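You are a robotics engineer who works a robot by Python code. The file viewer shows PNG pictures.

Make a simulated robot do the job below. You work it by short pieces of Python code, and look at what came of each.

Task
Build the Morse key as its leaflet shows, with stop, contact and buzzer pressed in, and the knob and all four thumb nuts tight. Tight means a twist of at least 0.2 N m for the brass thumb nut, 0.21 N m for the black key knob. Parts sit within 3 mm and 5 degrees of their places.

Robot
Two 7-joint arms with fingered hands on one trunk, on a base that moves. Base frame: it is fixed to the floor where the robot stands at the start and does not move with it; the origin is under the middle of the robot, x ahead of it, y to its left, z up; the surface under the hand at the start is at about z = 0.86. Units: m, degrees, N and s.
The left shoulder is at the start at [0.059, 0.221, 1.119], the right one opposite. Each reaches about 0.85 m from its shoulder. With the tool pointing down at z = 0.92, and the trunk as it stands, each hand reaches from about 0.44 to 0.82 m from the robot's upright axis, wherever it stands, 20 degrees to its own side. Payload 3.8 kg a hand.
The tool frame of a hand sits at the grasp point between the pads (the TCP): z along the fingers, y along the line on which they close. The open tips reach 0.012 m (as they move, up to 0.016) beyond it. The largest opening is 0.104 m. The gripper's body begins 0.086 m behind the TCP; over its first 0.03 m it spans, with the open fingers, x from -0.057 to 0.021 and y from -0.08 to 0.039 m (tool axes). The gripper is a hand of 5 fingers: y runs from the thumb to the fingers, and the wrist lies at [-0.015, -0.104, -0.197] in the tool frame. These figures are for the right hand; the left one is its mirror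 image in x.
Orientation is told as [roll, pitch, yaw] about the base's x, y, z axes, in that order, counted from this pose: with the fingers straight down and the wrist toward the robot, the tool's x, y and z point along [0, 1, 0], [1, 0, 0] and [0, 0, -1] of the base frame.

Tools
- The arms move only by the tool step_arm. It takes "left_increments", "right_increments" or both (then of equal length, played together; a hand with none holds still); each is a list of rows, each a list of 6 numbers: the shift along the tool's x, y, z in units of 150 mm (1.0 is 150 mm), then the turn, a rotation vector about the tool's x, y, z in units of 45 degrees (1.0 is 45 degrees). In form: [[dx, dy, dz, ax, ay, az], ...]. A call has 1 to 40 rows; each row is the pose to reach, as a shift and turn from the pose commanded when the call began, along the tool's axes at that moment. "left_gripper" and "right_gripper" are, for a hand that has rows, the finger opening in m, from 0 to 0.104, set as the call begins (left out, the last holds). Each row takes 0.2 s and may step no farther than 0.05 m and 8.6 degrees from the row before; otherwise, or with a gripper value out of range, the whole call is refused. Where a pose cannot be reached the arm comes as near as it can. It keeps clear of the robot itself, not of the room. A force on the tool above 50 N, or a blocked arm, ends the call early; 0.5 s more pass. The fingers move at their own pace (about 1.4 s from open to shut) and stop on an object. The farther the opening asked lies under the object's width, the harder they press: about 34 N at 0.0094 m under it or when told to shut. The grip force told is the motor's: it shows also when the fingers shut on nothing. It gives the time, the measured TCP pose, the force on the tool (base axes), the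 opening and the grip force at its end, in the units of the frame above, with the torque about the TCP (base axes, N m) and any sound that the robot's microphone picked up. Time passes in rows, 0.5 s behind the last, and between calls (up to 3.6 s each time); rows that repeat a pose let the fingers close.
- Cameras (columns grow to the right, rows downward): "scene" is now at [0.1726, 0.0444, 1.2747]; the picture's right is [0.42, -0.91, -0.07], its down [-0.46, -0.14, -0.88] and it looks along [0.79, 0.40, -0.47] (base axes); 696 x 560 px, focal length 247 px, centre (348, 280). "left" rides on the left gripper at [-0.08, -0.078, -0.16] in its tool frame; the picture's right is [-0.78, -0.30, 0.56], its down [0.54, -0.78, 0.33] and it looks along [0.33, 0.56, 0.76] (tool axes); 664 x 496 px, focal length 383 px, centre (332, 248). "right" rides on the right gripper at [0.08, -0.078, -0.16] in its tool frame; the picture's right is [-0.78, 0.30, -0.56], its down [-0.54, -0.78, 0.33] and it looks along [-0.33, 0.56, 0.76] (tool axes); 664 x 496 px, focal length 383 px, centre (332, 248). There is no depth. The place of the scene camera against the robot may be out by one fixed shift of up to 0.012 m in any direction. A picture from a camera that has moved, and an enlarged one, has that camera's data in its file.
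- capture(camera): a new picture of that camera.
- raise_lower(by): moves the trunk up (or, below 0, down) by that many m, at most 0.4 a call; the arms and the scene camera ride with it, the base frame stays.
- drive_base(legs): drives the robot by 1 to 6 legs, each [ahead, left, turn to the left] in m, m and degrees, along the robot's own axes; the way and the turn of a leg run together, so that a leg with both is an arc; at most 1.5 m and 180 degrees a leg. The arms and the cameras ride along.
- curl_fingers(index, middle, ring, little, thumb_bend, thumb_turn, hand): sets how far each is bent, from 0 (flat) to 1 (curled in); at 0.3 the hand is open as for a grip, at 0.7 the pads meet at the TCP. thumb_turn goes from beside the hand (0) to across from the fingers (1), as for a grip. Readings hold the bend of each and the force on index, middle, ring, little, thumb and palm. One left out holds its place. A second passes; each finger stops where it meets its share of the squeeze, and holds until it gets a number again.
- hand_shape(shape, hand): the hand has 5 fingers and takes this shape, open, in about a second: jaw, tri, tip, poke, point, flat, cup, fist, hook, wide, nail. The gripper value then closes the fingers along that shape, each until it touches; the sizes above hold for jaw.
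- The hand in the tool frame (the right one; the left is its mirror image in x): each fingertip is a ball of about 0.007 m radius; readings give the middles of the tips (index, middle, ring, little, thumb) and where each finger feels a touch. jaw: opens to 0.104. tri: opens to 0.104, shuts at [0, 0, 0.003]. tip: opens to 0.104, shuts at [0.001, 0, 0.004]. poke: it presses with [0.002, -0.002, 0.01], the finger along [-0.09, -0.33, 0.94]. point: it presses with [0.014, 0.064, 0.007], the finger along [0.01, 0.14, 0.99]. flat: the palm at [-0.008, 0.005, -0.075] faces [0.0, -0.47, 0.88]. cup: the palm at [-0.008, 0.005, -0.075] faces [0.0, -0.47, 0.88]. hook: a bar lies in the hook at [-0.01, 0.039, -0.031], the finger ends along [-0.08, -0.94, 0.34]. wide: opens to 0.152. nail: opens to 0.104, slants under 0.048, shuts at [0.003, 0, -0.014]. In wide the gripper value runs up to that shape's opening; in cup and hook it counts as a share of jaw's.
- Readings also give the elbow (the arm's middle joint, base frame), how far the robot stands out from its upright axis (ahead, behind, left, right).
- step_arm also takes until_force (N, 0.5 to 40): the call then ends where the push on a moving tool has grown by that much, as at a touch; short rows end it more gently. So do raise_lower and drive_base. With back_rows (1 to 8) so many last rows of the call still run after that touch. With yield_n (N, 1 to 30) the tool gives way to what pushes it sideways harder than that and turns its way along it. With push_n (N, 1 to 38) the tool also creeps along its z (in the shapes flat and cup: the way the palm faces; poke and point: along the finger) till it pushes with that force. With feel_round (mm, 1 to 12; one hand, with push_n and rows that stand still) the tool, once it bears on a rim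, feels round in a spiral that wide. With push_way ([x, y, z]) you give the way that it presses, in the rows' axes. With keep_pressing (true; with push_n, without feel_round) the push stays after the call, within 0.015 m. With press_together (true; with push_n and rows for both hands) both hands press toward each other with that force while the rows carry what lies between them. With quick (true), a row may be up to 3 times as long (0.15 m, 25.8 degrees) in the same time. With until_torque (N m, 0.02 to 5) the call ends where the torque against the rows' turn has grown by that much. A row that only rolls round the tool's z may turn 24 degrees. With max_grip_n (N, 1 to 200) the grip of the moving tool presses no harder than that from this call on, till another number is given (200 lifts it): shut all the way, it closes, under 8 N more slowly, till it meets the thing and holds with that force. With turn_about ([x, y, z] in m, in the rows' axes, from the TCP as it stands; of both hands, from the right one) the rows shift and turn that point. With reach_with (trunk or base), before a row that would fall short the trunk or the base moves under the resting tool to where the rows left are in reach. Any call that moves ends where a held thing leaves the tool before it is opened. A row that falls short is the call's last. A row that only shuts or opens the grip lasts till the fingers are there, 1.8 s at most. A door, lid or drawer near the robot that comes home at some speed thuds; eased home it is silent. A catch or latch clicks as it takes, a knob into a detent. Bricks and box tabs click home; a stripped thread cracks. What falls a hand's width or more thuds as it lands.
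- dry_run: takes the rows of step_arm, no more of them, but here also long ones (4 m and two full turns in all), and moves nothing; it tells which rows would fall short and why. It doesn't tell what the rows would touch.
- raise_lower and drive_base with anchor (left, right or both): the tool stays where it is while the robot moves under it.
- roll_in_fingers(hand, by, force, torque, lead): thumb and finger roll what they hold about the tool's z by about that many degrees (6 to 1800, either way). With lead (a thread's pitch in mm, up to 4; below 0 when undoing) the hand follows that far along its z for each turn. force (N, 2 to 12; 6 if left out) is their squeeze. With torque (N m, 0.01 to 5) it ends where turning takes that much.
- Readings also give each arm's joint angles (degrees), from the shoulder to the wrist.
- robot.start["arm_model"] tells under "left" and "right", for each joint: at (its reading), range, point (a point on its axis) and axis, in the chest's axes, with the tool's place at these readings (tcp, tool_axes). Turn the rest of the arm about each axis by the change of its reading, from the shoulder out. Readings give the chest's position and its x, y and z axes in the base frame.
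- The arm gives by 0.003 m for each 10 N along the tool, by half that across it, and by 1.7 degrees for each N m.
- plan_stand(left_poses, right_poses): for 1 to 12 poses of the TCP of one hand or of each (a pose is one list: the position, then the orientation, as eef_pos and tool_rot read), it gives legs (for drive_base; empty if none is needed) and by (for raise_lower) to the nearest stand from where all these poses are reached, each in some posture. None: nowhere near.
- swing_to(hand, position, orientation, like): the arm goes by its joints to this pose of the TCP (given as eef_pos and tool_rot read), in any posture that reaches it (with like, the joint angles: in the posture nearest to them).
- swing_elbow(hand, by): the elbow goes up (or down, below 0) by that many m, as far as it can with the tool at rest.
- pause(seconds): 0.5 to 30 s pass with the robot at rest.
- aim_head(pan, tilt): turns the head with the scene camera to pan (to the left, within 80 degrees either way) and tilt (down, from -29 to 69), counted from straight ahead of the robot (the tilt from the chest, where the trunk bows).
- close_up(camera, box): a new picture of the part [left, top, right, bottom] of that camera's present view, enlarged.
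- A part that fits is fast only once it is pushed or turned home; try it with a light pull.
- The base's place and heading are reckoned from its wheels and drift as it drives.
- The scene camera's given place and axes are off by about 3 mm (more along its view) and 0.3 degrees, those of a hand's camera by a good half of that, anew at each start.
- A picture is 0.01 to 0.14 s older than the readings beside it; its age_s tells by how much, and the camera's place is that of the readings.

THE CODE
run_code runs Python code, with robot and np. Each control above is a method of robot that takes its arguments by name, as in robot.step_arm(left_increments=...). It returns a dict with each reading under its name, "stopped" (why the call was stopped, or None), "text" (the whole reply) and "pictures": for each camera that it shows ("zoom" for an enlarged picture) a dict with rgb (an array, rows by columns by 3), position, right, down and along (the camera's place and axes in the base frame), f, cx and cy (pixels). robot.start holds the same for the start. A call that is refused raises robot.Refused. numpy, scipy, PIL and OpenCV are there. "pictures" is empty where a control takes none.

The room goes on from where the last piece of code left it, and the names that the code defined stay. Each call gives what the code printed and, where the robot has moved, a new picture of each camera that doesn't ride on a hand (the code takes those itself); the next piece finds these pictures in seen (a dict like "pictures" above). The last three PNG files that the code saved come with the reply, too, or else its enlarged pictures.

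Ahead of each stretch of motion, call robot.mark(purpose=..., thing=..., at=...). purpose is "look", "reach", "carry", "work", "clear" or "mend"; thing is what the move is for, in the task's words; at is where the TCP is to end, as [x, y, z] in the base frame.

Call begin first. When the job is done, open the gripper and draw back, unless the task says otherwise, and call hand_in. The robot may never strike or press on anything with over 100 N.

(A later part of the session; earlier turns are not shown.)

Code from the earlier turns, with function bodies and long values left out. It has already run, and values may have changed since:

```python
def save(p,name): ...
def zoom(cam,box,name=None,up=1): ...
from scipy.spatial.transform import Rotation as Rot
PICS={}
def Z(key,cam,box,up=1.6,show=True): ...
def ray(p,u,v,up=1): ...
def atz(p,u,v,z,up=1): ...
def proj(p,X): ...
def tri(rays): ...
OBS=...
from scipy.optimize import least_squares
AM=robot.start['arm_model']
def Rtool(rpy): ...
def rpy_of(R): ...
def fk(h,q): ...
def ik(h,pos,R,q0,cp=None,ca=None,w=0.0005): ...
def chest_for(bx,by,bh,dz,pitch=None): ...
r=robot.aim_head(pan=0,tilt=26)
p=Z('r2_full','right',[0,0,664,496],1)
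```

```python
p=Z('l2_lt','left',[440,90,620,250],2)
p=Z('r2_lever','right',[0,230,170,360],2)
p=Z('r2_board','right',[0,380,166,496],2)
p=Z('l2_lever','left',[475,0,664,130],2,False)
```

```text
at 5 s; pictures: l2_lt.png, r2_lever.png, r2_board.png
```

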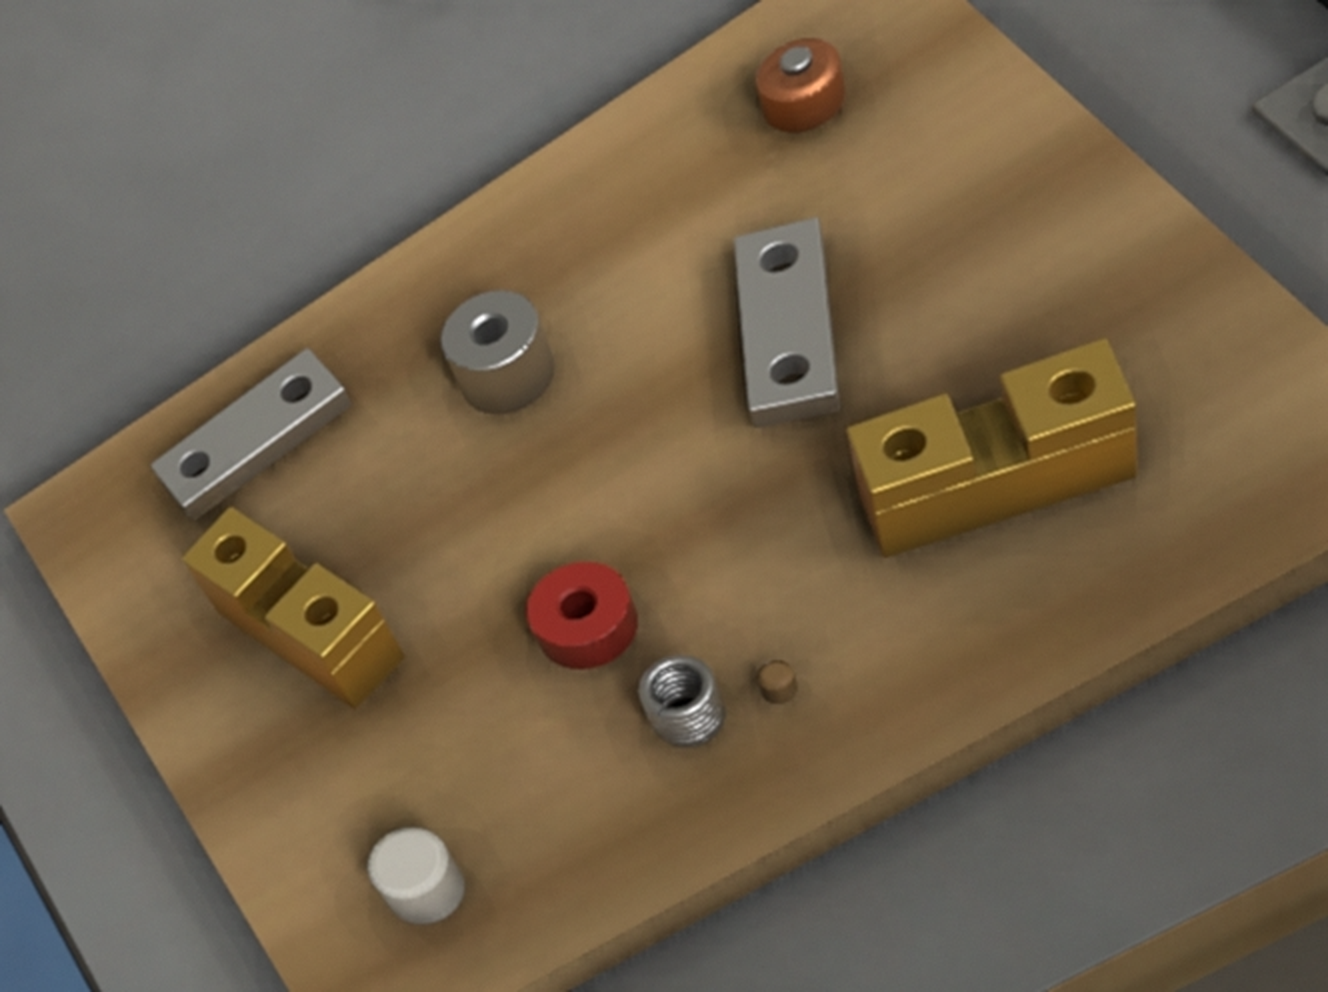

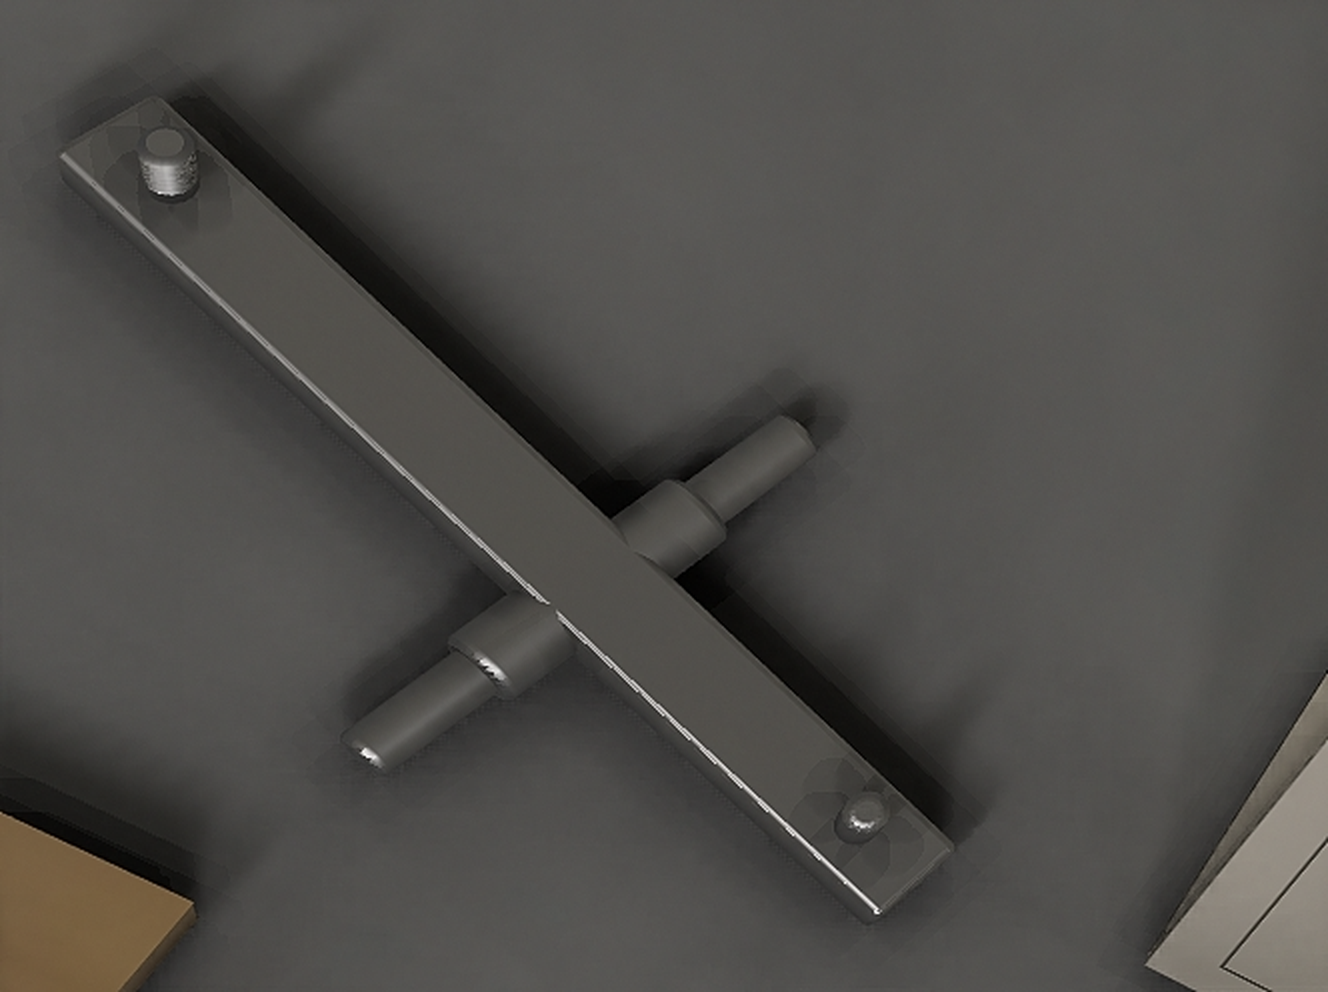

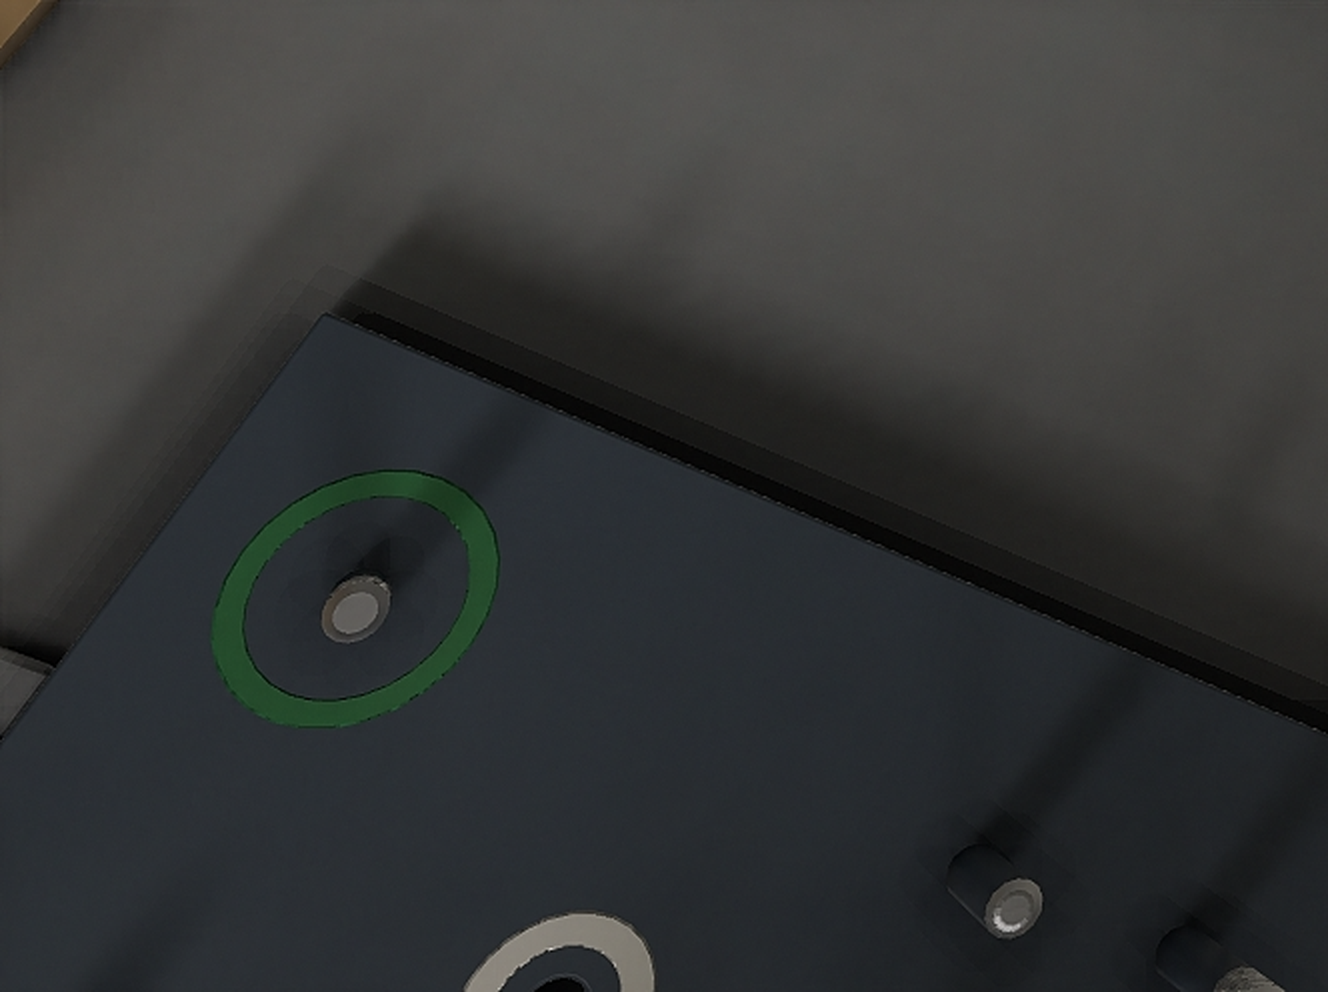

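```python
def add(pic,d):
    for k,uv in d.items(): OBS.setdefault(k,{})[pic]=uv
add('s2_board',{'white':(443,509),'copper':(1018,523),'yellow':(1008,706),'green':(227,369),'red':(171,652),'cFL':(18,779),'cFR':(1354,815),'cBL':(135,264),'cBR':(1267,289),'cFRb':(1343,876),'cFLb':(28,840),
 'tFL':(620,456),'tFR':(788,519),'tBL':(635,262),'tBR':(790,208),'tpeg':(875,483),'tgreen':(214,261),'tred':(156,542)})
add('s2_lt',{'contact':(1272,250),'stop':(118,797),'spring':(498,778),'blk1a':(855,665),'blk1b':(996,712),'cap1a':(966,536),'cap1b':(1083,423),'ltFR':(1217,1069),'ltBL':(437,170),
 'blk2a':(370,461),'blk2b':(406,339),'cap2a':(565,248),'cap2b':(706,243),'weight':(827,302),'rcol':(571,634)})
add('s_lt',{'blk2a':(465,306),'blk2b':(514,241),'cap2a':(656,224),'cap2b':(752,231),'weight':(811,262),'rcol':(574,443),'ltBL':(594,180),'ltFL':(51,609)})
add('l2_lt',{'contact':(796,59),'stop':(408,862),'spring':(676,686),'blk1a':(904,443),'blk1b':(1072,385),'cap1a':(789,368),'cap1b':(779,256),'ltBL':(4,511),
 'blk2a':(320,609),'blk2b':(230,548),'cap2a':(194,464),'cap2b':(295,388),'weight':(489,328),'rcol':(578,603)})
add('s2_rt',{'nutA':(199,297),'nutB':(345,473),'nutC':(463,782),'nutD':(739,720),'wash1':(117,503),'wash2':(559,514),'disc':(451,248),'buzz':(832,221),'gcol':(865,413),'rtBR':(906,162),'rtFL':(44,1038),'knob':(1258,771)})
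add('s_rt',{'knob':(1264,724),'rtBL':(14,136)})
add('s2_lever',{'contact':(397,766),'ltBR':(616,708),'green':(886,969),'cBL':(795,864),'tgreen':(874,861),'tBL':(1294,862),'levT':(424,402),'levP':(931,527),'levax':(664,642),'cap1a':(90,1052),'cap1b':(208,938),'leafBL':(1139,585)})
add('r2_lever',{'levT':(164,142),'levP':(866,810),'ltBR':(194,903),'leafBL':(1146,965)})
add('r2_board',{'green':(357,598),'tgreen':(355,611),'cBL':(325,313),'tBL':(1015,909)})
add('l_board',{'leafBL':(160,403)}); add('s_board',{'leafBL':(668,184)})
add('r_tab',{'rtBL':(461*2,133*2),'cBR':(175*2,170*2),'nutA':(611*2,358*2)})
del OBS['levax']
for k in PICS:
    PICS[k]['cam']={'s':'scene','l':'left','r':'right'}[k[0]]
    PICS[k]['epoch']=1 if k[1]=='2' else 0
    PICS[k]['view']=k[0]+str(PICS[k]['epoch'])
ZG={'board':['white','copper','yellow','green','red','cFL','cFR','cBL','cBR'],'tray':['ltFR','ltBR','ltBL','ltFL','rtBR','rtBL','rtFL'],'nut':['nutA','nutB','nutC','nutD'],
    'blk':['blk1a','blk1b','blk2a','blk2b'],'cap':['cap1a','cap1b','cap2a','cap2b'],'col':['rcol','gcol'],'tall':['tFL','tBR'],'short':['tFR','tBL'],'post':['tgreen','tred'],'wash':['wash1','wash2'],'table':['cFRb','cFLb','ltFRb']}
VERT=[('green','tgreen'),('red','tred')]
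CAL={'scene':np.zeros(6),'left':np.zeros(6),'right':np.zeros(6),'shift':np.zeros(3),'ep0':np.zeros(3)}
VC={}
def campose(p,cal=None,vc=None):
    cal=cal or CAL; vc=VC if vc is None else vc
    R=np.array([p['right'],p['down'],p['along']]).T; U,_,Vt=np.linalg.svd(R); R=U@Vt
    o=np.array(p['position'],float); c=cal[p['cam']]
    o=o+R@c[:3]; R=R@Rot.from_rotvec(c[3:]).as_matrix()
    if p['cam']=='scene':
        hd=np.radians(8.7 if p.get('epoch',1) else 0); o=o+Rot.from_rotvec([0,0,hd]).apply(cal['shift'])
    v=vc.get(p.get('view'))
    if v is not None:
        Rv=Rot.from_rotvec(v[3:]).as_matrix()
        piv=o+R[:,2]*(0.19 if p['cam']!='scene' else 0)
        o=piv+Rv@(o-piv)+v[:3]; R=Rv@R
    if p.get('epoch',1)==0:
        e=cal['ep0']; Re=Rot.from_rotvec([0,0,e[2]]).as_matrix(); o=Re@o+[e[0],e[1],0]; R=Re@R
    return o,R
def proj(p,X,pose=None):
    o,R=pose or campose(p); Y=(np.asarray(X)-o)@R
    return np.stack([p['cx']+p['f']*Y[...,0]/Y[...,2],p['cy']+p['f']*Y[...,1]/Y[...,2]],-1)
def ray(p,u,v,up=None):
    up=up or p.get('up',1); o,R=campose(p); d=R@np.array([(u/up-p['cx'])/p['f'],(v/up-p['cy'])/p['f'],1]); return o,d/np.linalg.norm(d)
def atz(p,u,v,z,up=None):
    o,d=ray(p,u,v,up); return o+d*(z-o[2])/d[2]
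PT={}
SIGV={'scene':(0.0002,0.0003),'left':(0.0003,0.001),'right':(0.0003,0.001)}
EXTRA=[]
def BA(verbose=True):
    global CAL,VC
    keys=[k for k,o in OBS.items() if len(set(PICS[c]['view'] for c in o))>=2 or any(k in g for g in ZG.values())]
    pics=sorted(set(c for k in keys for c in OBS[k])); views=sorted(set(PICS[c]['view'] for c in pics))
    vcam={PICS[c]['view']:PICS[c]['cam'] for c in pics}
    for k in keys:
        if k not in PT:
            rs=[ray(PICS[c],*uv) for c,uv in OBS[k].items()]
            PT[k]=tri(rs)[0] if len(set(PICS[c]['view'] for c in OBS[k]))>=2 else atz(PICS[list(OBS[k])[0]],*list(OBS[k].values())[0],0.885)
    ix={k:i for i,k in enumerate(keys)}
    byp={c:([ix[k] for k in keys if c in OBS[k]],np.array([OBS[k][c] for k in keys if c in OBS[k]],float)/PICS[c]['up']) for c in pics}
    x0=np.r_[CAL['scene'],CAL['left'],CAL['right'],CAL['shift'],CAL['ep0'],np.concatenate([VC.get(v,np.zeros(6)) for v in views]),np.concatenate([PT[k] for k in keys])]
    nv=len(views)
    def un(x):
        cal={'scene':x[:6],'left':x[6:12],'right':x[12:18],'shift':x[18:21],'ep0':x[21:24]}
        return cal,{v:x[24+6*i:30+6*i] for i,v in enumerate(views)},x[24+6*nv:].reshape(-1,3)
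    def f(x,det=False):
        cal,vc,X=un(x); out=[]; D={}; vp={}
        for c in pics:
            p=PICS[c]; I,uv=byp[c]
            if p['view'] not in vp: vp[p['view']]=campose(p,cal,vc)
            o,R=vp[p['view']]; e=proj(p,X[I],(o,R))-uv
            dist=(X[I]-o)@R[:,2]; mm=e*(dist/p['f'])[:,None]
            sg=np.hypot(0.6*dist/p['f'],0.0001)[:,None]; out.append((mm/sg).ravel())
            if det: D[c]=dict(zip([keys[i] for i in I],np.linalg.norm(mm,axis=1)*1000))
        out+= [cal['scene']/np.array([.003,.003,.005,.005,.005,.005]),cal['left']/np.array([.0017,.0017,.0025,.003,.003,.003]),cal['right']/np.array([.0017,.0017,.0025,.003,.003,.003]),cal['shift']/.006,cal['ep0']/np.array([.005,.005,.01])]
        for v in views: a,b=SIGV[vcam[v]]; out.append(vc[v]/np.array([a,a,a,b,b,b]))
        for g in ZG.values():
            z=np.array([X[ix[k],2] for k in g if k in ix]); out.append((z-z.mean())/0.0001)
        for a,b in VERT:
            if a in ix and b in ix: out.append((X[ix[a],:2]-X[ix[b],:2])/0.0001)
        for fn in EXTRA: out.append(np.atleast_1d(fn(lambda k:X[ix[k]],cal,vc)))
        return D if det else np.concatenate(out)
    s=least_squares(f,x0,x_scale=1e-3,loss='soft_l1',f_scale=2.0,max_nfev=25)
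    cal,vc,X=un(s.x); CAL=cal; VC.update(vc)
    for k in keys: PT[k]=X[ix[k]].copy()
    C=np.linalg.inv(s.jac.T@s.jac); sd=np.sqrt(np.diag(C))
    global SD; SD={k:sd[24+6*nv+3*i:27+6*nv+3*i] for k,i in ix.items()}
    if verbose:
        print('cost',round(s.cost,1),'n',len(s.fun))
        for k,i in (('scene',0),('left',6),('right',12)): print(k,np.round(CAL[k][:3]*1000,1),np.round(np.degrees(CAL[k][3:]),2),'sd',np.round(sd[i:i+3]*1000,1))
        print('shift',np.round(CAL['shift']*1000,1),'ep0',CAL['ep0'])
        D=f(s.x,True); print('big:',[(c,k,round(float(e),2)) for c in D for k,e in D[c].items() if e>0.6])
import time; t=time.time(); BA(); print(time.time()-t)
for k,v in PT.items(): print(k,v,np.round(SD[k]*1000,1))
```

```text
cost 175.7 n 451
scene [0.8 0.5 0. ] [ 0.08  0.   -0.16] sd [1.6 2.7 1.7]
left [-1.1  4.6 -9.1] [ 0.   -0.1  -0.03] sd [1.5 2.3 2.8]
right [-0.7  0.5 -5.9] [ 0.02 -0.14 -0.14] sd [1.6 1.5 3. ]
shift [-0.7 -1.6 -0.4] ep0 [ 0.002   0.0021 -0.001 ]
big: [('l_board', 'cFL', 5.63), ('l_board', 'cFRb', 0.7), ('l_lt', 'blk1b', 0.66), ('l_lt', 'cap1b', 0.64), ('l_lt', 'ltFR', 0.99), ('l_lt', 'ltBR', 1.04), ('l_lt', 'ltFRb', 1.18), ('l_lt', 'levT', 1.78), ('l_lt', 'levP', 1.19), ('s_lt', 'levT', 0.75), ('s_lt', 'ltFL', 1.68)]
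13.032631397247314
white [0.5829 0.3278 0.8817] [2.4 1.8 3.5]
copper [0.5961 0.2244 0.8817] [2.5 2.  3.5]
yellow [0.5606 0.2239 0.8817] [2.4 2.  3.5]
green [0.6061 0.3752 0.8817] [2.5 1.7 3.5]
red [0.5484 0.3679 0.8817] [2.4 1.7 3.5]
cFL [0.5217 0.3861 0.8817] [2.4 1.7 3.5]
cFR [0.5502 0.1664 0.8816] [2.4 2.2 3.5]
cBL [0.6271 0.3999 0.8817] [2.5 1.7 3.5]
cBR [0.6557 0.1794 0.8816] [2.6 2.2 3.5]
cFRb [0.5496 0.1663 0.8652] [2.4 2.2 3.6]
cFLb [0.5217 0.3861 0.8652] [2.4 1.7 3.6]
tFL [0.5614 0.2908 0.9326] [2.4 1.8 3.4]
tFR [0.565  0.263  0.9171] [2.4 1.9 3.4]
tBL [0.613  0.2972 0.9171] [2.5 1.8 3.4]
tBR [0.6162 0.2694 0.9326] [2.5 1.9 3.4]
tpeg [0.5927 0.2503 0.8918] [2.5 1.9 3.5]
tgreen [0.6062 0.3752 0.9113] [2.5 1.7 3.4]
tred [0.5484 0.3679 0.9113] [2.4 1.7 3.4]
contact [0.6276 0.4812 0.8946] [2.6 1.7 3.5]
stop [0.4893 0.6199 0.895 ] [2.5 1.7 3.5]
spring [0.5016 0.5599 0.8951] [2.4 1.7 3.5]
blk1a [0.523  0.5058 0.9069] [2.4 1.6 3.5]
blk1b [0.5186 0.4781 0.9069] [2.4 1.6 3.5]
cap1a [0.5622 0.5121 0.8872] [2.5 1.7 3.5]
cap1b [0.5886 0.5027 0.8872] [2.5 1.7 3.5]
ltFR [0.4836 0.4281 0.8787] [2.4 1.6 3.6]
ltBR [0.663  0.4511 0.8786] [2.6 1.7 3.6]
ltFRb [0.4834 0.4276 0.8652] [2.4 1.7 3.6]
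levT [0.7327 0.5224 0.8914] [2.7 1.8 3.6]
levP [0.7151 0.397  0.8871] [2.7 1.7 3.6]
nutA [0.6634 0.0647 0.8911] [2.6 2.6 3.5]
nutB [0.6273 0.0459 0.8911] [2.5 2.6 3.5]
nutC [0.5695 0.0401 0.8911] [2.5 2.6 3.5]
nutD [ 0.5879 -0.0083  0.8911] [2.5 2.8 3.5]
wash1 [0.6175 0.0864 0.8874] [2.5 2.5 3.5]
wash2 [0.6274 0.0084 0.8874] [2.5 2.8 3.5]
disc [0.6846 0.0133 0.8895] [2.7 2.8 3.5]
buzz [ 0.6993 -0.0607  0.8933] [2.7 3.1 3.5]
gcol [ 0.6561 -0.0526  0.8899] [2.6 3.1 3.5]
rtBR [ 0.7321 -0.091   0.8785] [2.8 3.3 3.6]
ltBL [0.6337 0.6735 0.8787] [2.7 1.9 3.6]
blk2a [0.5474 0.6139 0.9069] [2.5 1.7 3.5]
blk2b [0.5727 0.6256 0.9069] [2.5 1.8 3.5]
cap2a [0.6124 0.6265 0.8872] [2.6 1.8 3.5]
cap2b [0.618  0.5992 0.8872] [2.6 1.7 3.5]
weight [0.5989 0.5582 0.8988] [2.5 1.7 3.5]
rcol [0.5311 0.5684 0.8899] [2.5 1.7 3.5]
ltFL [0.4533 0.6473 0.8787] [3.  3.  3.6]
rtFL [0.5243 0.1105 0.8793] [2.4 2.3 3.6]
knob [ 0.5775 -0.0761  0.9104] [2.6 3.1 3.5]
rtBL [0.7036 0.1322 0.8784] [2.7 2.4 3.6]
leafBL [0.7222 0.3517 0.8703] [2.7 1.8 3.6]
at 5 s; pictures: none, as the robot has not moved
```

```python
del OBS['cFL']['l_board']; del OBS['ltFL']
for k in ('scene','left','right'): CAL['i'+k]=np.zeros(2)
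def proj(p,X,pose=None,cal=None):
    o,R=pose or campose(p); Y=(np.asarray(X)-o)@R; s,k1=(cal or CAL)['i'+p['cam']]
    n=Y[...,:2]/Y[...,2:3]; n=n*(1+s+k1*(n**2).sum(-1,keepdims=True))
    return n*p['f']+np.array([p['cx'],p['cy']])
def ray(p,u,v,up=None):
    up=up or p.get('up',1); o,R=campose(p); s,k1=CAL['i'+p['cam']]
    nd=np.array([(u/up-p['cx'])/p['f'],(v/up-p['cy'])/p['f']]); n=nd.copy()
    for _ in range(8): n=nd/(1+s+k1*(n@n))
    d=R@np.r_[n,1]; return o,d/np.linalg.norm(d)
SIGI=[0.01,0.03]
from scipy.sparse import lil_matrix
def BA(verbose=True):
    global CAL,VC,SD
    keys=[k for k,o in OBS.items() if len(set(PICS[c]['view'] for c in o))>=2 or (len(o) and any(k in g for g in ZG.values()))]
    pics=sorted(set(c for k in keys for c in OBS[k])); views=sorted(set(PICS[c]['view'] for c in pics))
    vcam={PICS[c]['view']:PICS[c]['cam'] for c in pics}
    for k in keys:
        if k not in PT:
            rs=[ray(PICS[c],*uv) for c,uv in OBS[k].items()]
            PT[k]=tri(rs)[0] if len(set(PICS[c]['view'] for c in OBS[k]))>=2 else atz(PICS[list(OBS[k])[0]],*list(OBS[k].values())[0],0.885)
    ix={k:i for i,k in enumerate(keys)}
    byp={c:([ix[k] for k in keys if c in OBS[k]],np.array([OBS[k][c] for k in keys if c in OBS[k]],float)/PICS[c]['up']) for c in pics}
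    x0=np.r_[CAL['scene'],CAL['left'],CAL['right'],CAL['shift'],CAL['ep0'],CAL['iscene'],CAL['ileft'],CAL['iright'],np.concatenate([VC.get(v,np.zeros(6)) for v in views]),np.concatenate([PT[k] for k in keys])]
    nv=len(views); N0=30
    def un(x):
        cal={'scene':x[:6],'left':x[6:12],'right':x[12:18],'shift':x[18:21],'ep0':x[21:24],'iscene':x[24:26],'ileft':x[26:28],'iright':x[28:30]}
        return cal,{v:x[N0+6*i:N0+6+6*i] for i,v in enumerate(views)},x[N0+6*nv:].reshape(-1,3)
    cache={}
    def f(x,det=False):
        cal,vc,X=un(x); out=[]; D={}
        for c in pics:
            p=PICS[c]; I,uv=byp[c]
            ck=(p['view'],x[:24].tobytes(),vc[p['view']].tobytes())
            if ck not in cache: cache[ck]=campose(p,cal,vc)
            o,R=cache[ck]; e=proj(p,X[I],(o,R),cal)-uv
            dist=(X[I]-o)@R[:,2]; mm=e*(dist/p['f'])[:,None]
            sg=np.hypot(0.6*dist/p['f'],0.0001)[:,None]; out.append((mm/sg).ravel())
            if det: D[c]=dict(zip([keys[i] for i in I],np.linalg.norm(mm,axis=1)*1000))
        out+= [cal['scene']/np.array([.003,.003,.005,.005,.005,.005]),cal['left']/np.array([.0017,.0017,.0025,.003,.003,.003]),cal['right']/np.array([.0017,.0017,.0025,.003,.003,.003]),cal['shift']/.006,cal['ep0']/np.array([.005,.005,.01]),x[24:30]/np.tile(SIGI,3)]
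        for v in views: a,b=SIGV[vcam[v]]; out.append(vc[v]/np.array([a,a,a,b,b,b]))
        for g in ZG.values():
            z=np.array([X[ix[k],2] for k in g if k in ix])
            if len(z): out.append((z-z.mean())/0.0001)
        for a,b in VERT:
            if a in ix and b in ix: out.append((X[ix[a],:2]-X[ix[b],:2])/0.0001)
        for fn in EXTRA: out.append(np.atleast_1d(fn(lambda k:X[ix[k]],cal,vc)))
        return D if det else np.concatenate(out)
    x=x0.copy()
    for it in range(5):
        r0=f(x); J=np.empty((len(r0),len(x)))
        for j in range(len(x)):
            xx=x.copy(); xx[j]+=1e-6; J[:,j]=(f(xx)-r0)/1e-6
        dx=np.zeros(len(x))
        for _ in range(8):
            w=1/np.sqrt(1+((r0+J@dx)/2.5)**2); H=J.T@(J*w[:,None]); dx=-np.linalg.solve(H,J.T@(w*r0))
        x=x+dx; cache.clear()
        if np.abs(dx).max()<1e-4: break
    cal,vc,X=un(x); CAL=cal; VC.update(vc)
    for k in keys: PT[k]=X[ix[k]].copy()
    sd=np.sqrt(np.diag(np.linalg.inv(H)))
    SD={k:sd[N0+6*nv+3*i:N0+3+6*nv+3*i] for k,i in ix.items()}
    if verbose:
        r0=f(x); print('chi2',round(float(r0@r0),1),'n',len(r0),'par',len(x))
        for k,i in (('scene',0),('left',6),('right',12)): print(k,np.round(CAL[k][:3]*1000,1),np.round(np.degrees(CAL[k][3:]),2),'sd',np.round(sd[i:i+3]*1000,1),'intr',CAL['i'+k],sd[24+i//3:26+i//3])
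        print('shift',np.round(CAL['shift']*1000,1),'ep0',CAL['ep0'])
        D=f(x,True); print('big:',[(c,k,round(float(e),2)) for c in D for k,e in D[c].items() if e>0.5])
t=time.time(); BA(); print(time.time()-t)
for k in ('white','copper','yellow','cFL','cFR','cBL','cBR','cFRb','stop','buzz','contact'): print(k,PT[k],np.round(SD[k]*1000,1))
```

```text
chi2 126.6 n 452 par 219
scene [3.2 0.1 2.4] [-0.1   0.12  0.07] sd [1.6 2.6 2.2] intr [-0.0008  0.0019] [0.0026 0.0021]
left [-0.   0.3 -0.5] [ 0.02 -0.26  0.15] sd [1.4 1.5 2.1] intr [-0.0068 -0.0057] [0.0045 0.0029]
right [ 0.  -0.1  0.1] [ 0.07 -0.07  0.01] sd [1.5 1.4 2.2] intr [ 0.0007 -0.0009] [0.0055 0.0035]
shift [ 2.7 -1.1 -1.5] ep0 [ 0.0012  0.0023 -0.0013]
big: [('l_board', 'leafBL', 0.65), ('l_lt', 'cap1b', 0.61), ('l_lt', 'ltFR', 0.89), ('l_lt', 'ltBR', 0.7), ('l_lt', 'levT', 1.11), ('l_lt', 'levP', 0.78), ('s2_lever', 'levP', 0.64), ('s_lt', 'levT', 0.51)]
1.1963081359863281
white [0.5887 0.3267 0.8773] [2.  1.7 2.8]
copper [0.6013 0.2228 0.8773] [2.  1.9 2.8]
yellow [0.5658 0.2225 0.8773] [2.  1.9 2.8]
cFL [0.5282 0.3857 0.8773] [1.9 1.6 2.8]
cFR [0.5551 0.1648 0.8772] [2.  2.1 2.8]
cBL [0.6334 0.3988 0.8772] [2.  1.6 2.8]
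cBR [0.6603 0.1775 0.8773] [2.2 2.1 2.8]
cFRb [0.5553 0.1647 0.8596] [2.  2.1 2.9]
stop [0.4968 0.6212 0.8902] [1.9 1.5 2.8]
buzz [ 0.7023 -0.0627  0.8895] [2.4 3.  2.9]
contact [0.6352 0.4811 0.8893] [2.1 1.6 2.9]
at 5 s; pictures: none, as the robot has not moved
```

```python
robot.mark(purpose="reach",thing="buzzer",at=[0.702,-0.063,0.887])
r=robot.hand_shape(shape='tip',hand='right'); ST=r
for k in r:
    if k.startswith('right'): print(k,r[k])
p=Z('s2_h','scene',[280,130,420,250],1)
p=Z('r2_h','right',[0,0,664,496],1)
```

```text
right_eef_pos [0.7241, 0.3186, 1.2011]
right_tool_rot [0.0, -0.2, 8.6]
right_wrist_force [-0.9, 0.8, 0.6]
right_torque [-0.01, -0.03, 0.01]
right_width 0.0987
right_gripper_force 0.1
right_shape tip
right_bend [0.31, 0.9, 0.93, 0.92, 0.33, 0.97]
right_finger forces [0.0, 0.0, 0.1, 0.0, 0.0, 0.0]
right_fingertips [[-0.0002, 0.0579, 0.003], [-0.009, -0.0032, -0.042], [-0.0246, -0.0068, -0.0517], [-0.0362, -0.0086, -0.0543], [0.0003, -0.0595, 0.0023]]
right_joint angles [112.9, 9.7, -83.7, 61.8, -107.9, 83.8, -128.0]
right_elbow [0.454, 0.0201, 1.2988]
at 6 s; pictures: scene, s2_h.png, r2_h.png
```

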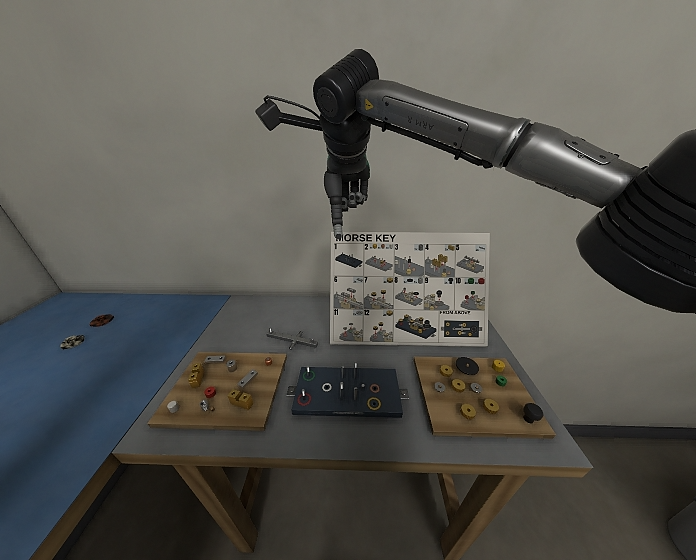

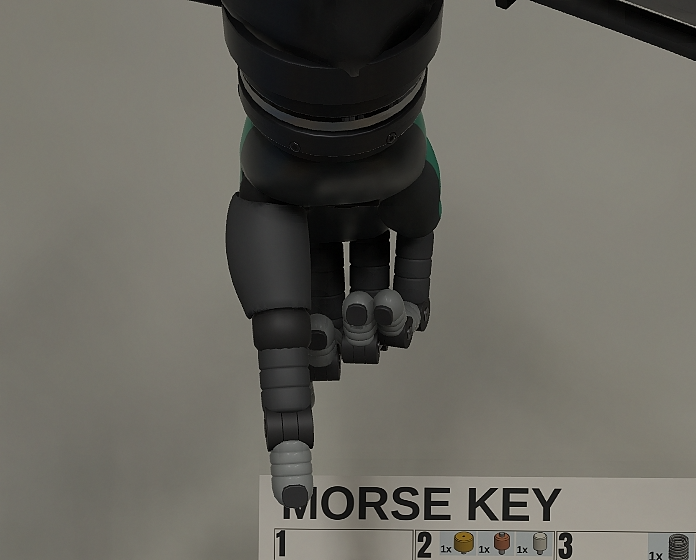

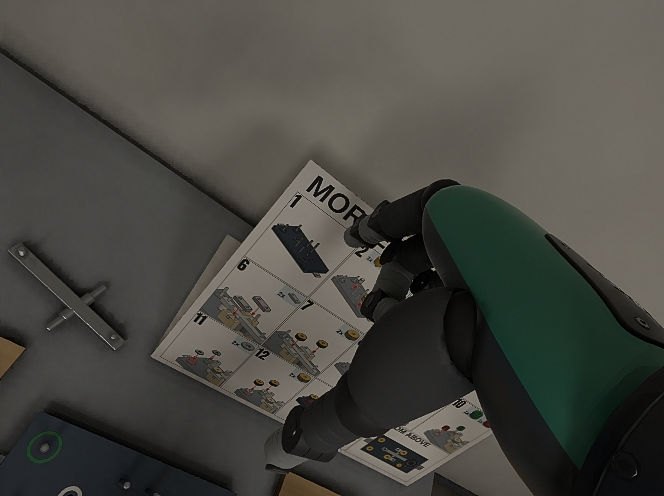

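```python
from scipy.interpolate import CubicSpline, PchipInterpolator
CMD={}
def meas(h,r=None):
    r=r or ST; return np.array(r[h+'_eef_pos'],float),Rtool(r[h+'_tool_rot'])
def resync(h): CMD[h]=meas(h)
resync('left'); resync('right')
def rows_for(h,poses):
    p0,R0_=CMD[h]
    return [list(map(float,np.r_[R0_.T@(p-p0)/0.15,np.degrees(Rot.from_matrix(R0_.T@R).as_rotvec())/45])) for p,R in poses]
def path(h,wps,rpy=None,v=0.04,w=7.5,n=None,rspan=(0,1),rnd=0.03):
    """smooth path from the commanded pose through waypoints (corners rounded), eased in and out"""
    p0,Ra=CMD[h]; P=[p0]+[np.array(x,float) for x in wps]
    pts=[P[0]]
    for i in range(1,len(P)-1):
        a,b,c=P[i-1],P[i],P[i+1]; la,lc=np.linalg.norm(a-b),np.linalg.norm(c-b)
        s=b+(a-b)*min(rnd/la,0.5); e=b+(c-b)*min(rnd/lc,0.5)
        for t in np.linspace(0,1,12): pts.append((1-t)**2*s+2*t*(1-t)*b+t*t*e)
    pts.append(P[-1]); pts=np.array(pts); L=np.r_[0,np.cumsum(np.linalg.norm(np.diff(pts,axis=0),axis=1))]
    ra=rpy_of(Ra); rb=ra if rpy is None else np.array(rpy,float)
    ang=np.linalg.norm(rb-ra)
    def prof(t):
        a=0.3
        return np.where(t<a,t*t/(2*a*(1-a)),np.where(t>1-a,1-(1-t)**2/(2*a*(1-a)),(t-a/2)/(1-a)))
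    if n is None: n=int(max(2,np.ceil(L[-1]/v/0.7),np.ceil(ang/w/0.7/(rspan[1]-rspan[0]))))
    out=[]
    for s in prof(np.arange(1,n+1)/n):
        p=np.array([np.interp(s*L[-1],L,pts[:,k]) for k in range(3)]) if L[-1]>1e-9 else p0.copy()
        f=np.clip((s-rspan[0])/(rspan[1]-rspan[0]),0,1); out.append((p,Rtool(ra+(rb-ra)*f)))
    return out
def brief(h,r=None):
    r=r or ST
    print(h,'t',r['t'],'pos',r[h+'_eef_pos'],'rot',r[h+'_tool_rot'],'F',r[h+'_wrist_force'],'T',r[h+'_torque'],'w',r[h+'_width'],'g',r[h+'_gripper_force'],'ff',r[h+'_finger forces'],'stop:',r['stopped'])
    ft=r[h+'_fingertips']; print('   index',ft[0],'thumb',ft[4],'q',r[h+'_joint angles'])
    known=set(k for k in robot.start)
    for line in r['text'].split('\n'):
        k=line.split(':')[0]
        if k not in known: print('   |',line)
def step(h,poses,grip=None,quiet=False,**kw):
    global ST
    a={h+'_increments':rows_for(h,poses)}
    if grip is not None: a[h+'_gripper']=float(grip)
    r=robot.step_arm(**a,**kw); ST=r
    if r['stopped'] or 'push_n' in kw or 'yield_n' in kw: resync(h)
    else: CMD[h]=poses[-1]
    if not quiet: brief(h)
    return r
def dry(h,poses):
    print(robot.dry_run(**{h+'_increments':rows_for(h,poses)})['text'])
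pp=path('right',[[0.66,0.05,1.08],[0.702,-0.063,0.99],[0.702,-0.063,0.93]],[0,0,45],rnd=0.1); print(len(pp)); dry('right',pp)
r=step('right',pp,grip=0.04)
VN=[10]
def newview(): VN[0]+=1
def Zp(key,cam,X,half=None,up=2,show=True):
    """6x (or as asked) enlargement round the 3-d point X"""
    full=robot.capture(camera=cam)['pictures'][cam]; full.update(cam=cam,epoch=1)
    H,W=full['rgb'].shape[:2]; c=proj(full,np.array(X,float)); hw=half or W/12; hh=hw*H/W
    c=np.clip(c,[hw,hh],[W-hw,H-hh])
    p=Z(key,cam,[float(c[0]-hw),float(c[1]-hh),float(c[0]+hw),float(c[1]+hh)],up,show)
    sig=(cam,)+tuple(np.round(np.r_[p['position'],p['along']],4)); VIEWS.setdefault(sig,cam[0]+'v%d'%len(VIEWS))
    p.update(cam=cam,epoch=1,view=VIEWS[sig],tcp={h:meas(h) for h in ('left','right')}); return p
VIEWS={}
for k in ('s2_board','l2_lt','r2_lever'):
    p=PICS[k]; VIEWS[(p['cam'],)+tuple(np.round(np.r_[p['position'],p['along']],4))]=p['view']
p=Zp('a1','right',[0.69,-0.04,0.89],half=130); p=Zp('a2','scene',[0.702,-0.063,0.95])
print(p['view'],p['position'])
```

```text
18
right hand would fall short: row 12, 13, 14, 15, 16, 17, 18 (row 12: joint 7 at its end (1 is at the shoulder); short by 0.016 m and 1.0 degrees; another posture of the arm reaches the last pose; with reach_with the robot looks for a place from which the rows are in reach)
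right fingertips at the last pose, as now bent (base frame): [[0.743, -0.022, 0.928], [0.707, -0.071, 0.973], [0.715, -0.085, 0.983], [0.722, -0.094, 0.987], [0.661, -0.104, 0.929]]
right t 9.3 pos [0.678, 0.0088, 1.0463] rot [0.0, -0.2, 34.0] F [-0.4, 0.1, -0.5] T [-0.03, 0.03, 0.01] w 0.0397 g 0.1 ff [0.1, 0.0, 0.0, 0.1, 0.1, 0.0] stop: None
   index [-0.0001, 0.0272, 0.0046] thumb [0.0001, -0.0284, 0.0028] q [108.1, 73.2, -99.0, 105.1, -90.0, 55.6, -172.3]
   | right hand out of reach, approached as far as the arm can: row 12 (row 12: joint 7 at its end (1 is at the shoulder); short by 0.017 m and 1.0 degrees)
   | right joints allow a turn about the tool's z of: [350.0, 0.0]
sv4 [0.2515 0.234  1.3572]
at 9 s; pictures: scene, a1.png, a2.png
```

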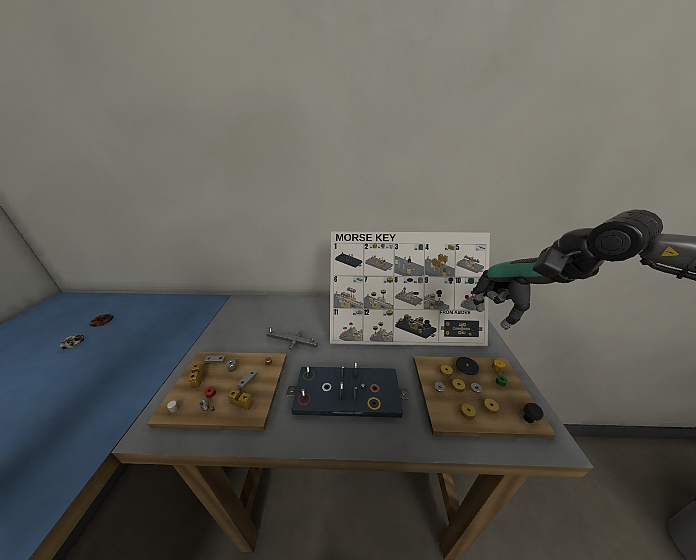

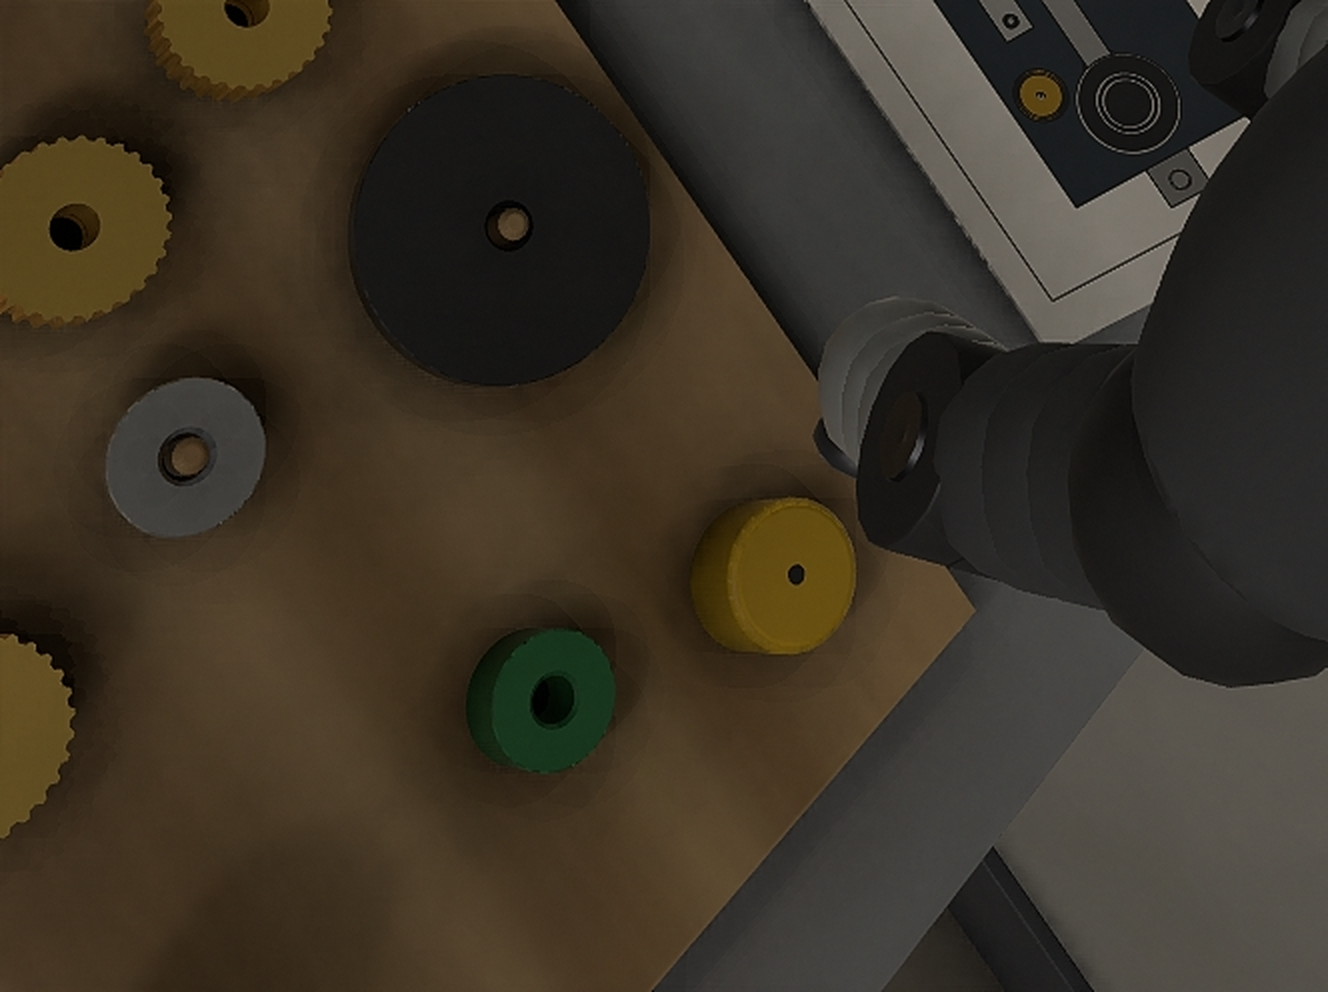

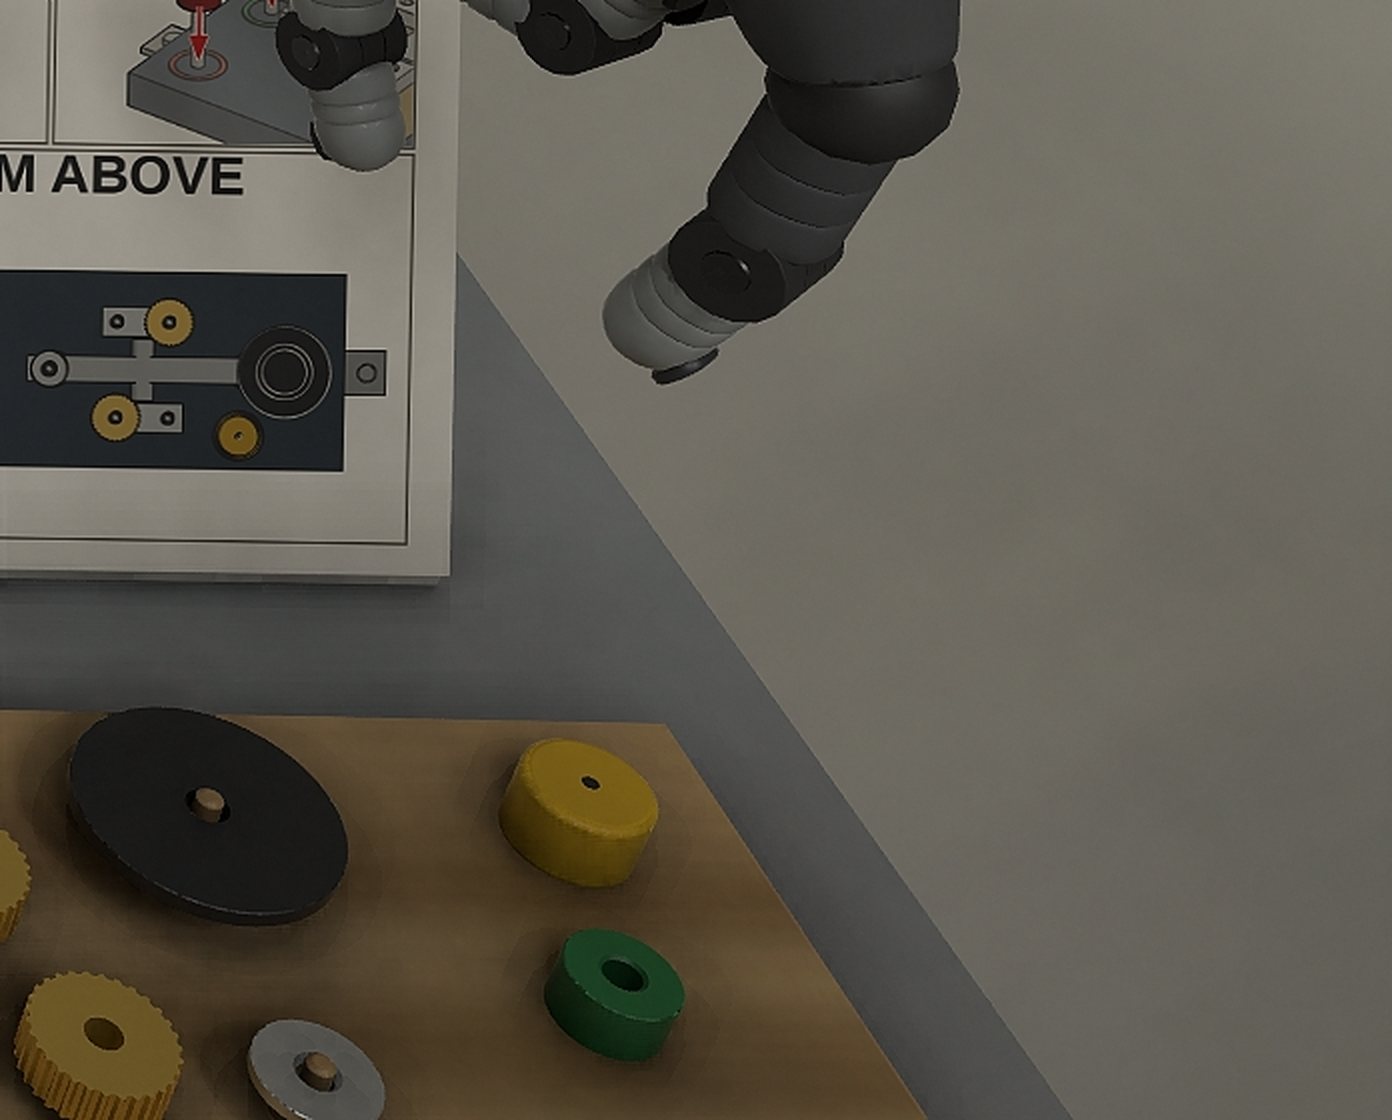

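```python
resync('right')
def chest(): return np.array(ST['chest position']),np.array(ST['chest axes']).T
cp,ca=chest(); print(cp)
rng=np.random.default_rng(0)
def allik(h,pos,R,n=25):
    rg=np.array(AM[h]['range']); sols=[]
    for i in range(n):
        q,e,m=ik(h,pos,R,rng.uniform(rg[:,0],rg[:,1])*0.7,*chest())
        if e<0.05 and not any(np.abs(q-s).max()<25 for s,_ in sols): sols.append((q,m))
    return sols
for pos,yaw in (([0.702,-0.063,0.93],45),([0.566,0.2225,0.89],45),([0.56,0.37,0.9],90)):
    print(pos,yaw)
    for q,m in allik('right',pos,Rtool([0,0,yaw])): print('   ',np.round(q),round(m),'elbow',cp+ca@fk('right',q)[2][3])
```

```text
[0.1078 0.2115 1.2078]
[0.702, -0.063, 0.93] 45
    [ 124.   -2.  141.   88.  -88.  -60. -119.] 6 elbow [0.4454 0.0295 1.3266]
    [ 104.  -17.  114.   88.  -64.  -82. -113.] 6 elbow [0.4532 0.1015 1.237 ]
    [ 62.  71. -61.  88. -84.  53. 152.] 20 elbow [ 0.3268 -0.2499  1.1515]
    [  34.   56.  -18.   88. -104.   70.  151.] 21 elbow [ 0.3227 -0.2182  1.0677]
    [ 32.  51. -12.  88.  72. -74. -30.] 41 elbow [ 0.3239 -0.2051  1.0498]
    [ -41.  144.   -3.   88. -152.  -28.  -93.] 3 elbow [ 0.3934 -0.1443  1.3469]
    [ 50.  68. -46.  88.  91. -57. -27.] 56 elbow [ 0.3243 -0.2453  1.1283]
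    [117.  -9. 131.  88. 102.  69.  62.] 14 elbow [0.4514 0.0648 1.2953]
    [ 78. -21.  82.  88. 142.  98.  81.] 2 elbow [0.4391 0.1143 1.1288]
[0.566, 0.2225, 0.89] 45
    [  15.    8.  -20.  118. -160.   88.  172.] 0 elbow [ 0.2651 -0.0213  0.9244]
    [ 38.  39. -48. 118.  39. -71.  21.] 26 elbow [ 0.351  -0.1449  1.014 ]
    [  94.   48. -110.  118.   50.  -45.   52.] 26 elbow [ 0.424  -0.1641  1.192 ]
    [ -63.  143.   45.  118. -133.   31. -109.] 3 elbow [ 0.4373 -0.1228  1.2773]
    [ 70.  50. -84. 118.  47. -56.  39.] 26 elbow [ 0.4014 -0.1738  1.1184]
    [ 18.  14. -23. 118.  23. -86.  -3.] 26 elbow [ 0.2777 -0.0449  0.9313]
[0.56, 0.37, 0.9] 90
    [ 46.   8. -45.  88.  55. -80. -31.] 31 elbow [0.3891 0.0122 0.9989]
    [ 67.  20. -73.  88.  77. -60. -22.] 43 elbow [ 0.4442 -0.0362  1.0814]
    [ 88.  22. -99.  88. -84.  43. 160.] 12 elbow [ 0.4686 -0.0385  1.1654]
    [  61.   18.  -65.   88. -109.   66.  156.] 16 elbow [ 0.4313 -0.0276  1.055 ]
at 9 s; pictures: none, as the robot has not moved
```

```python
tgt=[0.70,-0.06,0.99]
q1,e,m=ik('right',tgt,Rtool([0,0,45]),np.array([65,70,-55,88,90,-60,-20.]),*chest()); print(np.round(q1),e,m)
qa=np.array(ST['right_joint angles'])
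A=np.array([0.729,0.351,0.865]); B=np.array([0.780,-0.068,0.865]); Cc=np.array([0.926,-0.047,1.12]); nl=np.cross(B-A,Cc-B); nl/=np.linalg.norm(nl); nl*=-np.sign(nl[0]); print(nl)
HP=np.array([[0,0.03,0.01],[0,-0.03,0.01],[-0.058,0.04,-0.03],[0.024,0.065,-0.05],[0.1,-0.09,-0.17]])
for s in np.linspace(0,1,11):
    p,R,pts=fk('right',qa+(q1-qa)*s); p=cp+ca@p; R=ca@R; W=p+HP@R.T
    print(round(s,1),p,'leaf',round(((W-A)@nl).min(),3),'minz',round(W[:,2].min(),3),'cam',W[-1])
```

```text
[ 60.  71. -50.  91.  93. -62. -24.] 1.1353820233464108e-05 52.54161163608769
[-0.8593 -0.1046  0.5006]
0.0 [0.6777 0.0081 1.0468] leaf 0.133 minz 1.037 cam [0.5464 0.0403 1.2163]
0.1 [0.6749 0.0823 1.0897] leaf 0.14 minz 1.079 cam [0.5757 0.042  1.2783]
0.2 [0.6894 0.1219 1.1589] leaf 0.152 minz 1.119 cam [0.6183 0.0048 1.327 ]
0.3 [0.7232 0.1176 1.2295] leaf 0.158 minz 1.16 cam [ 0.664  -0.0599  1.3391]
0.4 [0.7698 0.0737 1.2755] leaf 0.138 minz 1.2 cam [ 0.6976 -0.1286  1.3054]
0.5 [0.8159 0.0065 1.2792] leaf 0.113 minz 1.199 cam [ 0.7065 -0.1759  1.2369]
0.6 [ 0.8463 -0.0609  1.2376] leaf 0.092 minz 1.155 cam [ 0.6875 -0.1863  1.1598]
0.7 [ 0.8495 -0.1072  1.1641] leaf 0.068 minz 1.104 cam [ 0.6483 -0.1609  1.1037]
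0.8 [ 0.8218 -0.12    1.0823] leaf 0.053 minz 1.071 cam [ 0.6051 -0.116   1.0872]
0.9 [ 0.7682 -0.1001  1.0181] leaf 0.065 minz 1.009 cam [ 0.5742 -0.074   1.1113]
1.0 [ 0.7  -0.06  0.99] leaf 0.087 minz 0.98 cam [ 0.5656 -0.0529  1.16  ]
at 9 s; pictures: none, as the robot has not moved
```

```python
tgt=[0.675,-0.055,1.01]
q1,e,m=ik('right',tgt,Rtool([0,0,45]),np.array([65,70,-55,88,90,-60,-20.]),*chest()); print(np.round(q1),e,m)
robot.mark(purpose="reach",thing="buzzer",at=[0.702,-0.063,0.887])
try:
    ST=robot.swing_to(hand='right',position=tgt,orientation=[0,0,45],like=[float(x) for x in q1]); brief('right'); resync('right')
    p=Zp('b1','right',[0.66,0.0,0.89],half=170); p=Zp('b2','scene',[0.675,-0.055,1.04])
except robot.Refused as e: print('refused',e)
```

```text
[ 59.  75. -48.  98.  94. -63. -20.] 2.7150821898753e-05 46.28747776243273
right t 13.9 pos [0.6747, -0.0553, 1.0102] rot [0.0, -0.1, 44.8] F [0.3, 0.0, 0.1] T [0.0, 0.0, 0.01] w 0.0397 g 0.1 ff [0.0, 0.0, 0.0, 0.0, 0.0, 0.0] stop: None
   index [-0.0001, 0.0272, 0.0046] thumb [0.0001, -0.0284, 0.0028] q [58.2, 75.6, -47.6, 97.7, 94.4, -62.5, -20.0]
at 14 s; pictures: scene, b1.png, b2.png
```

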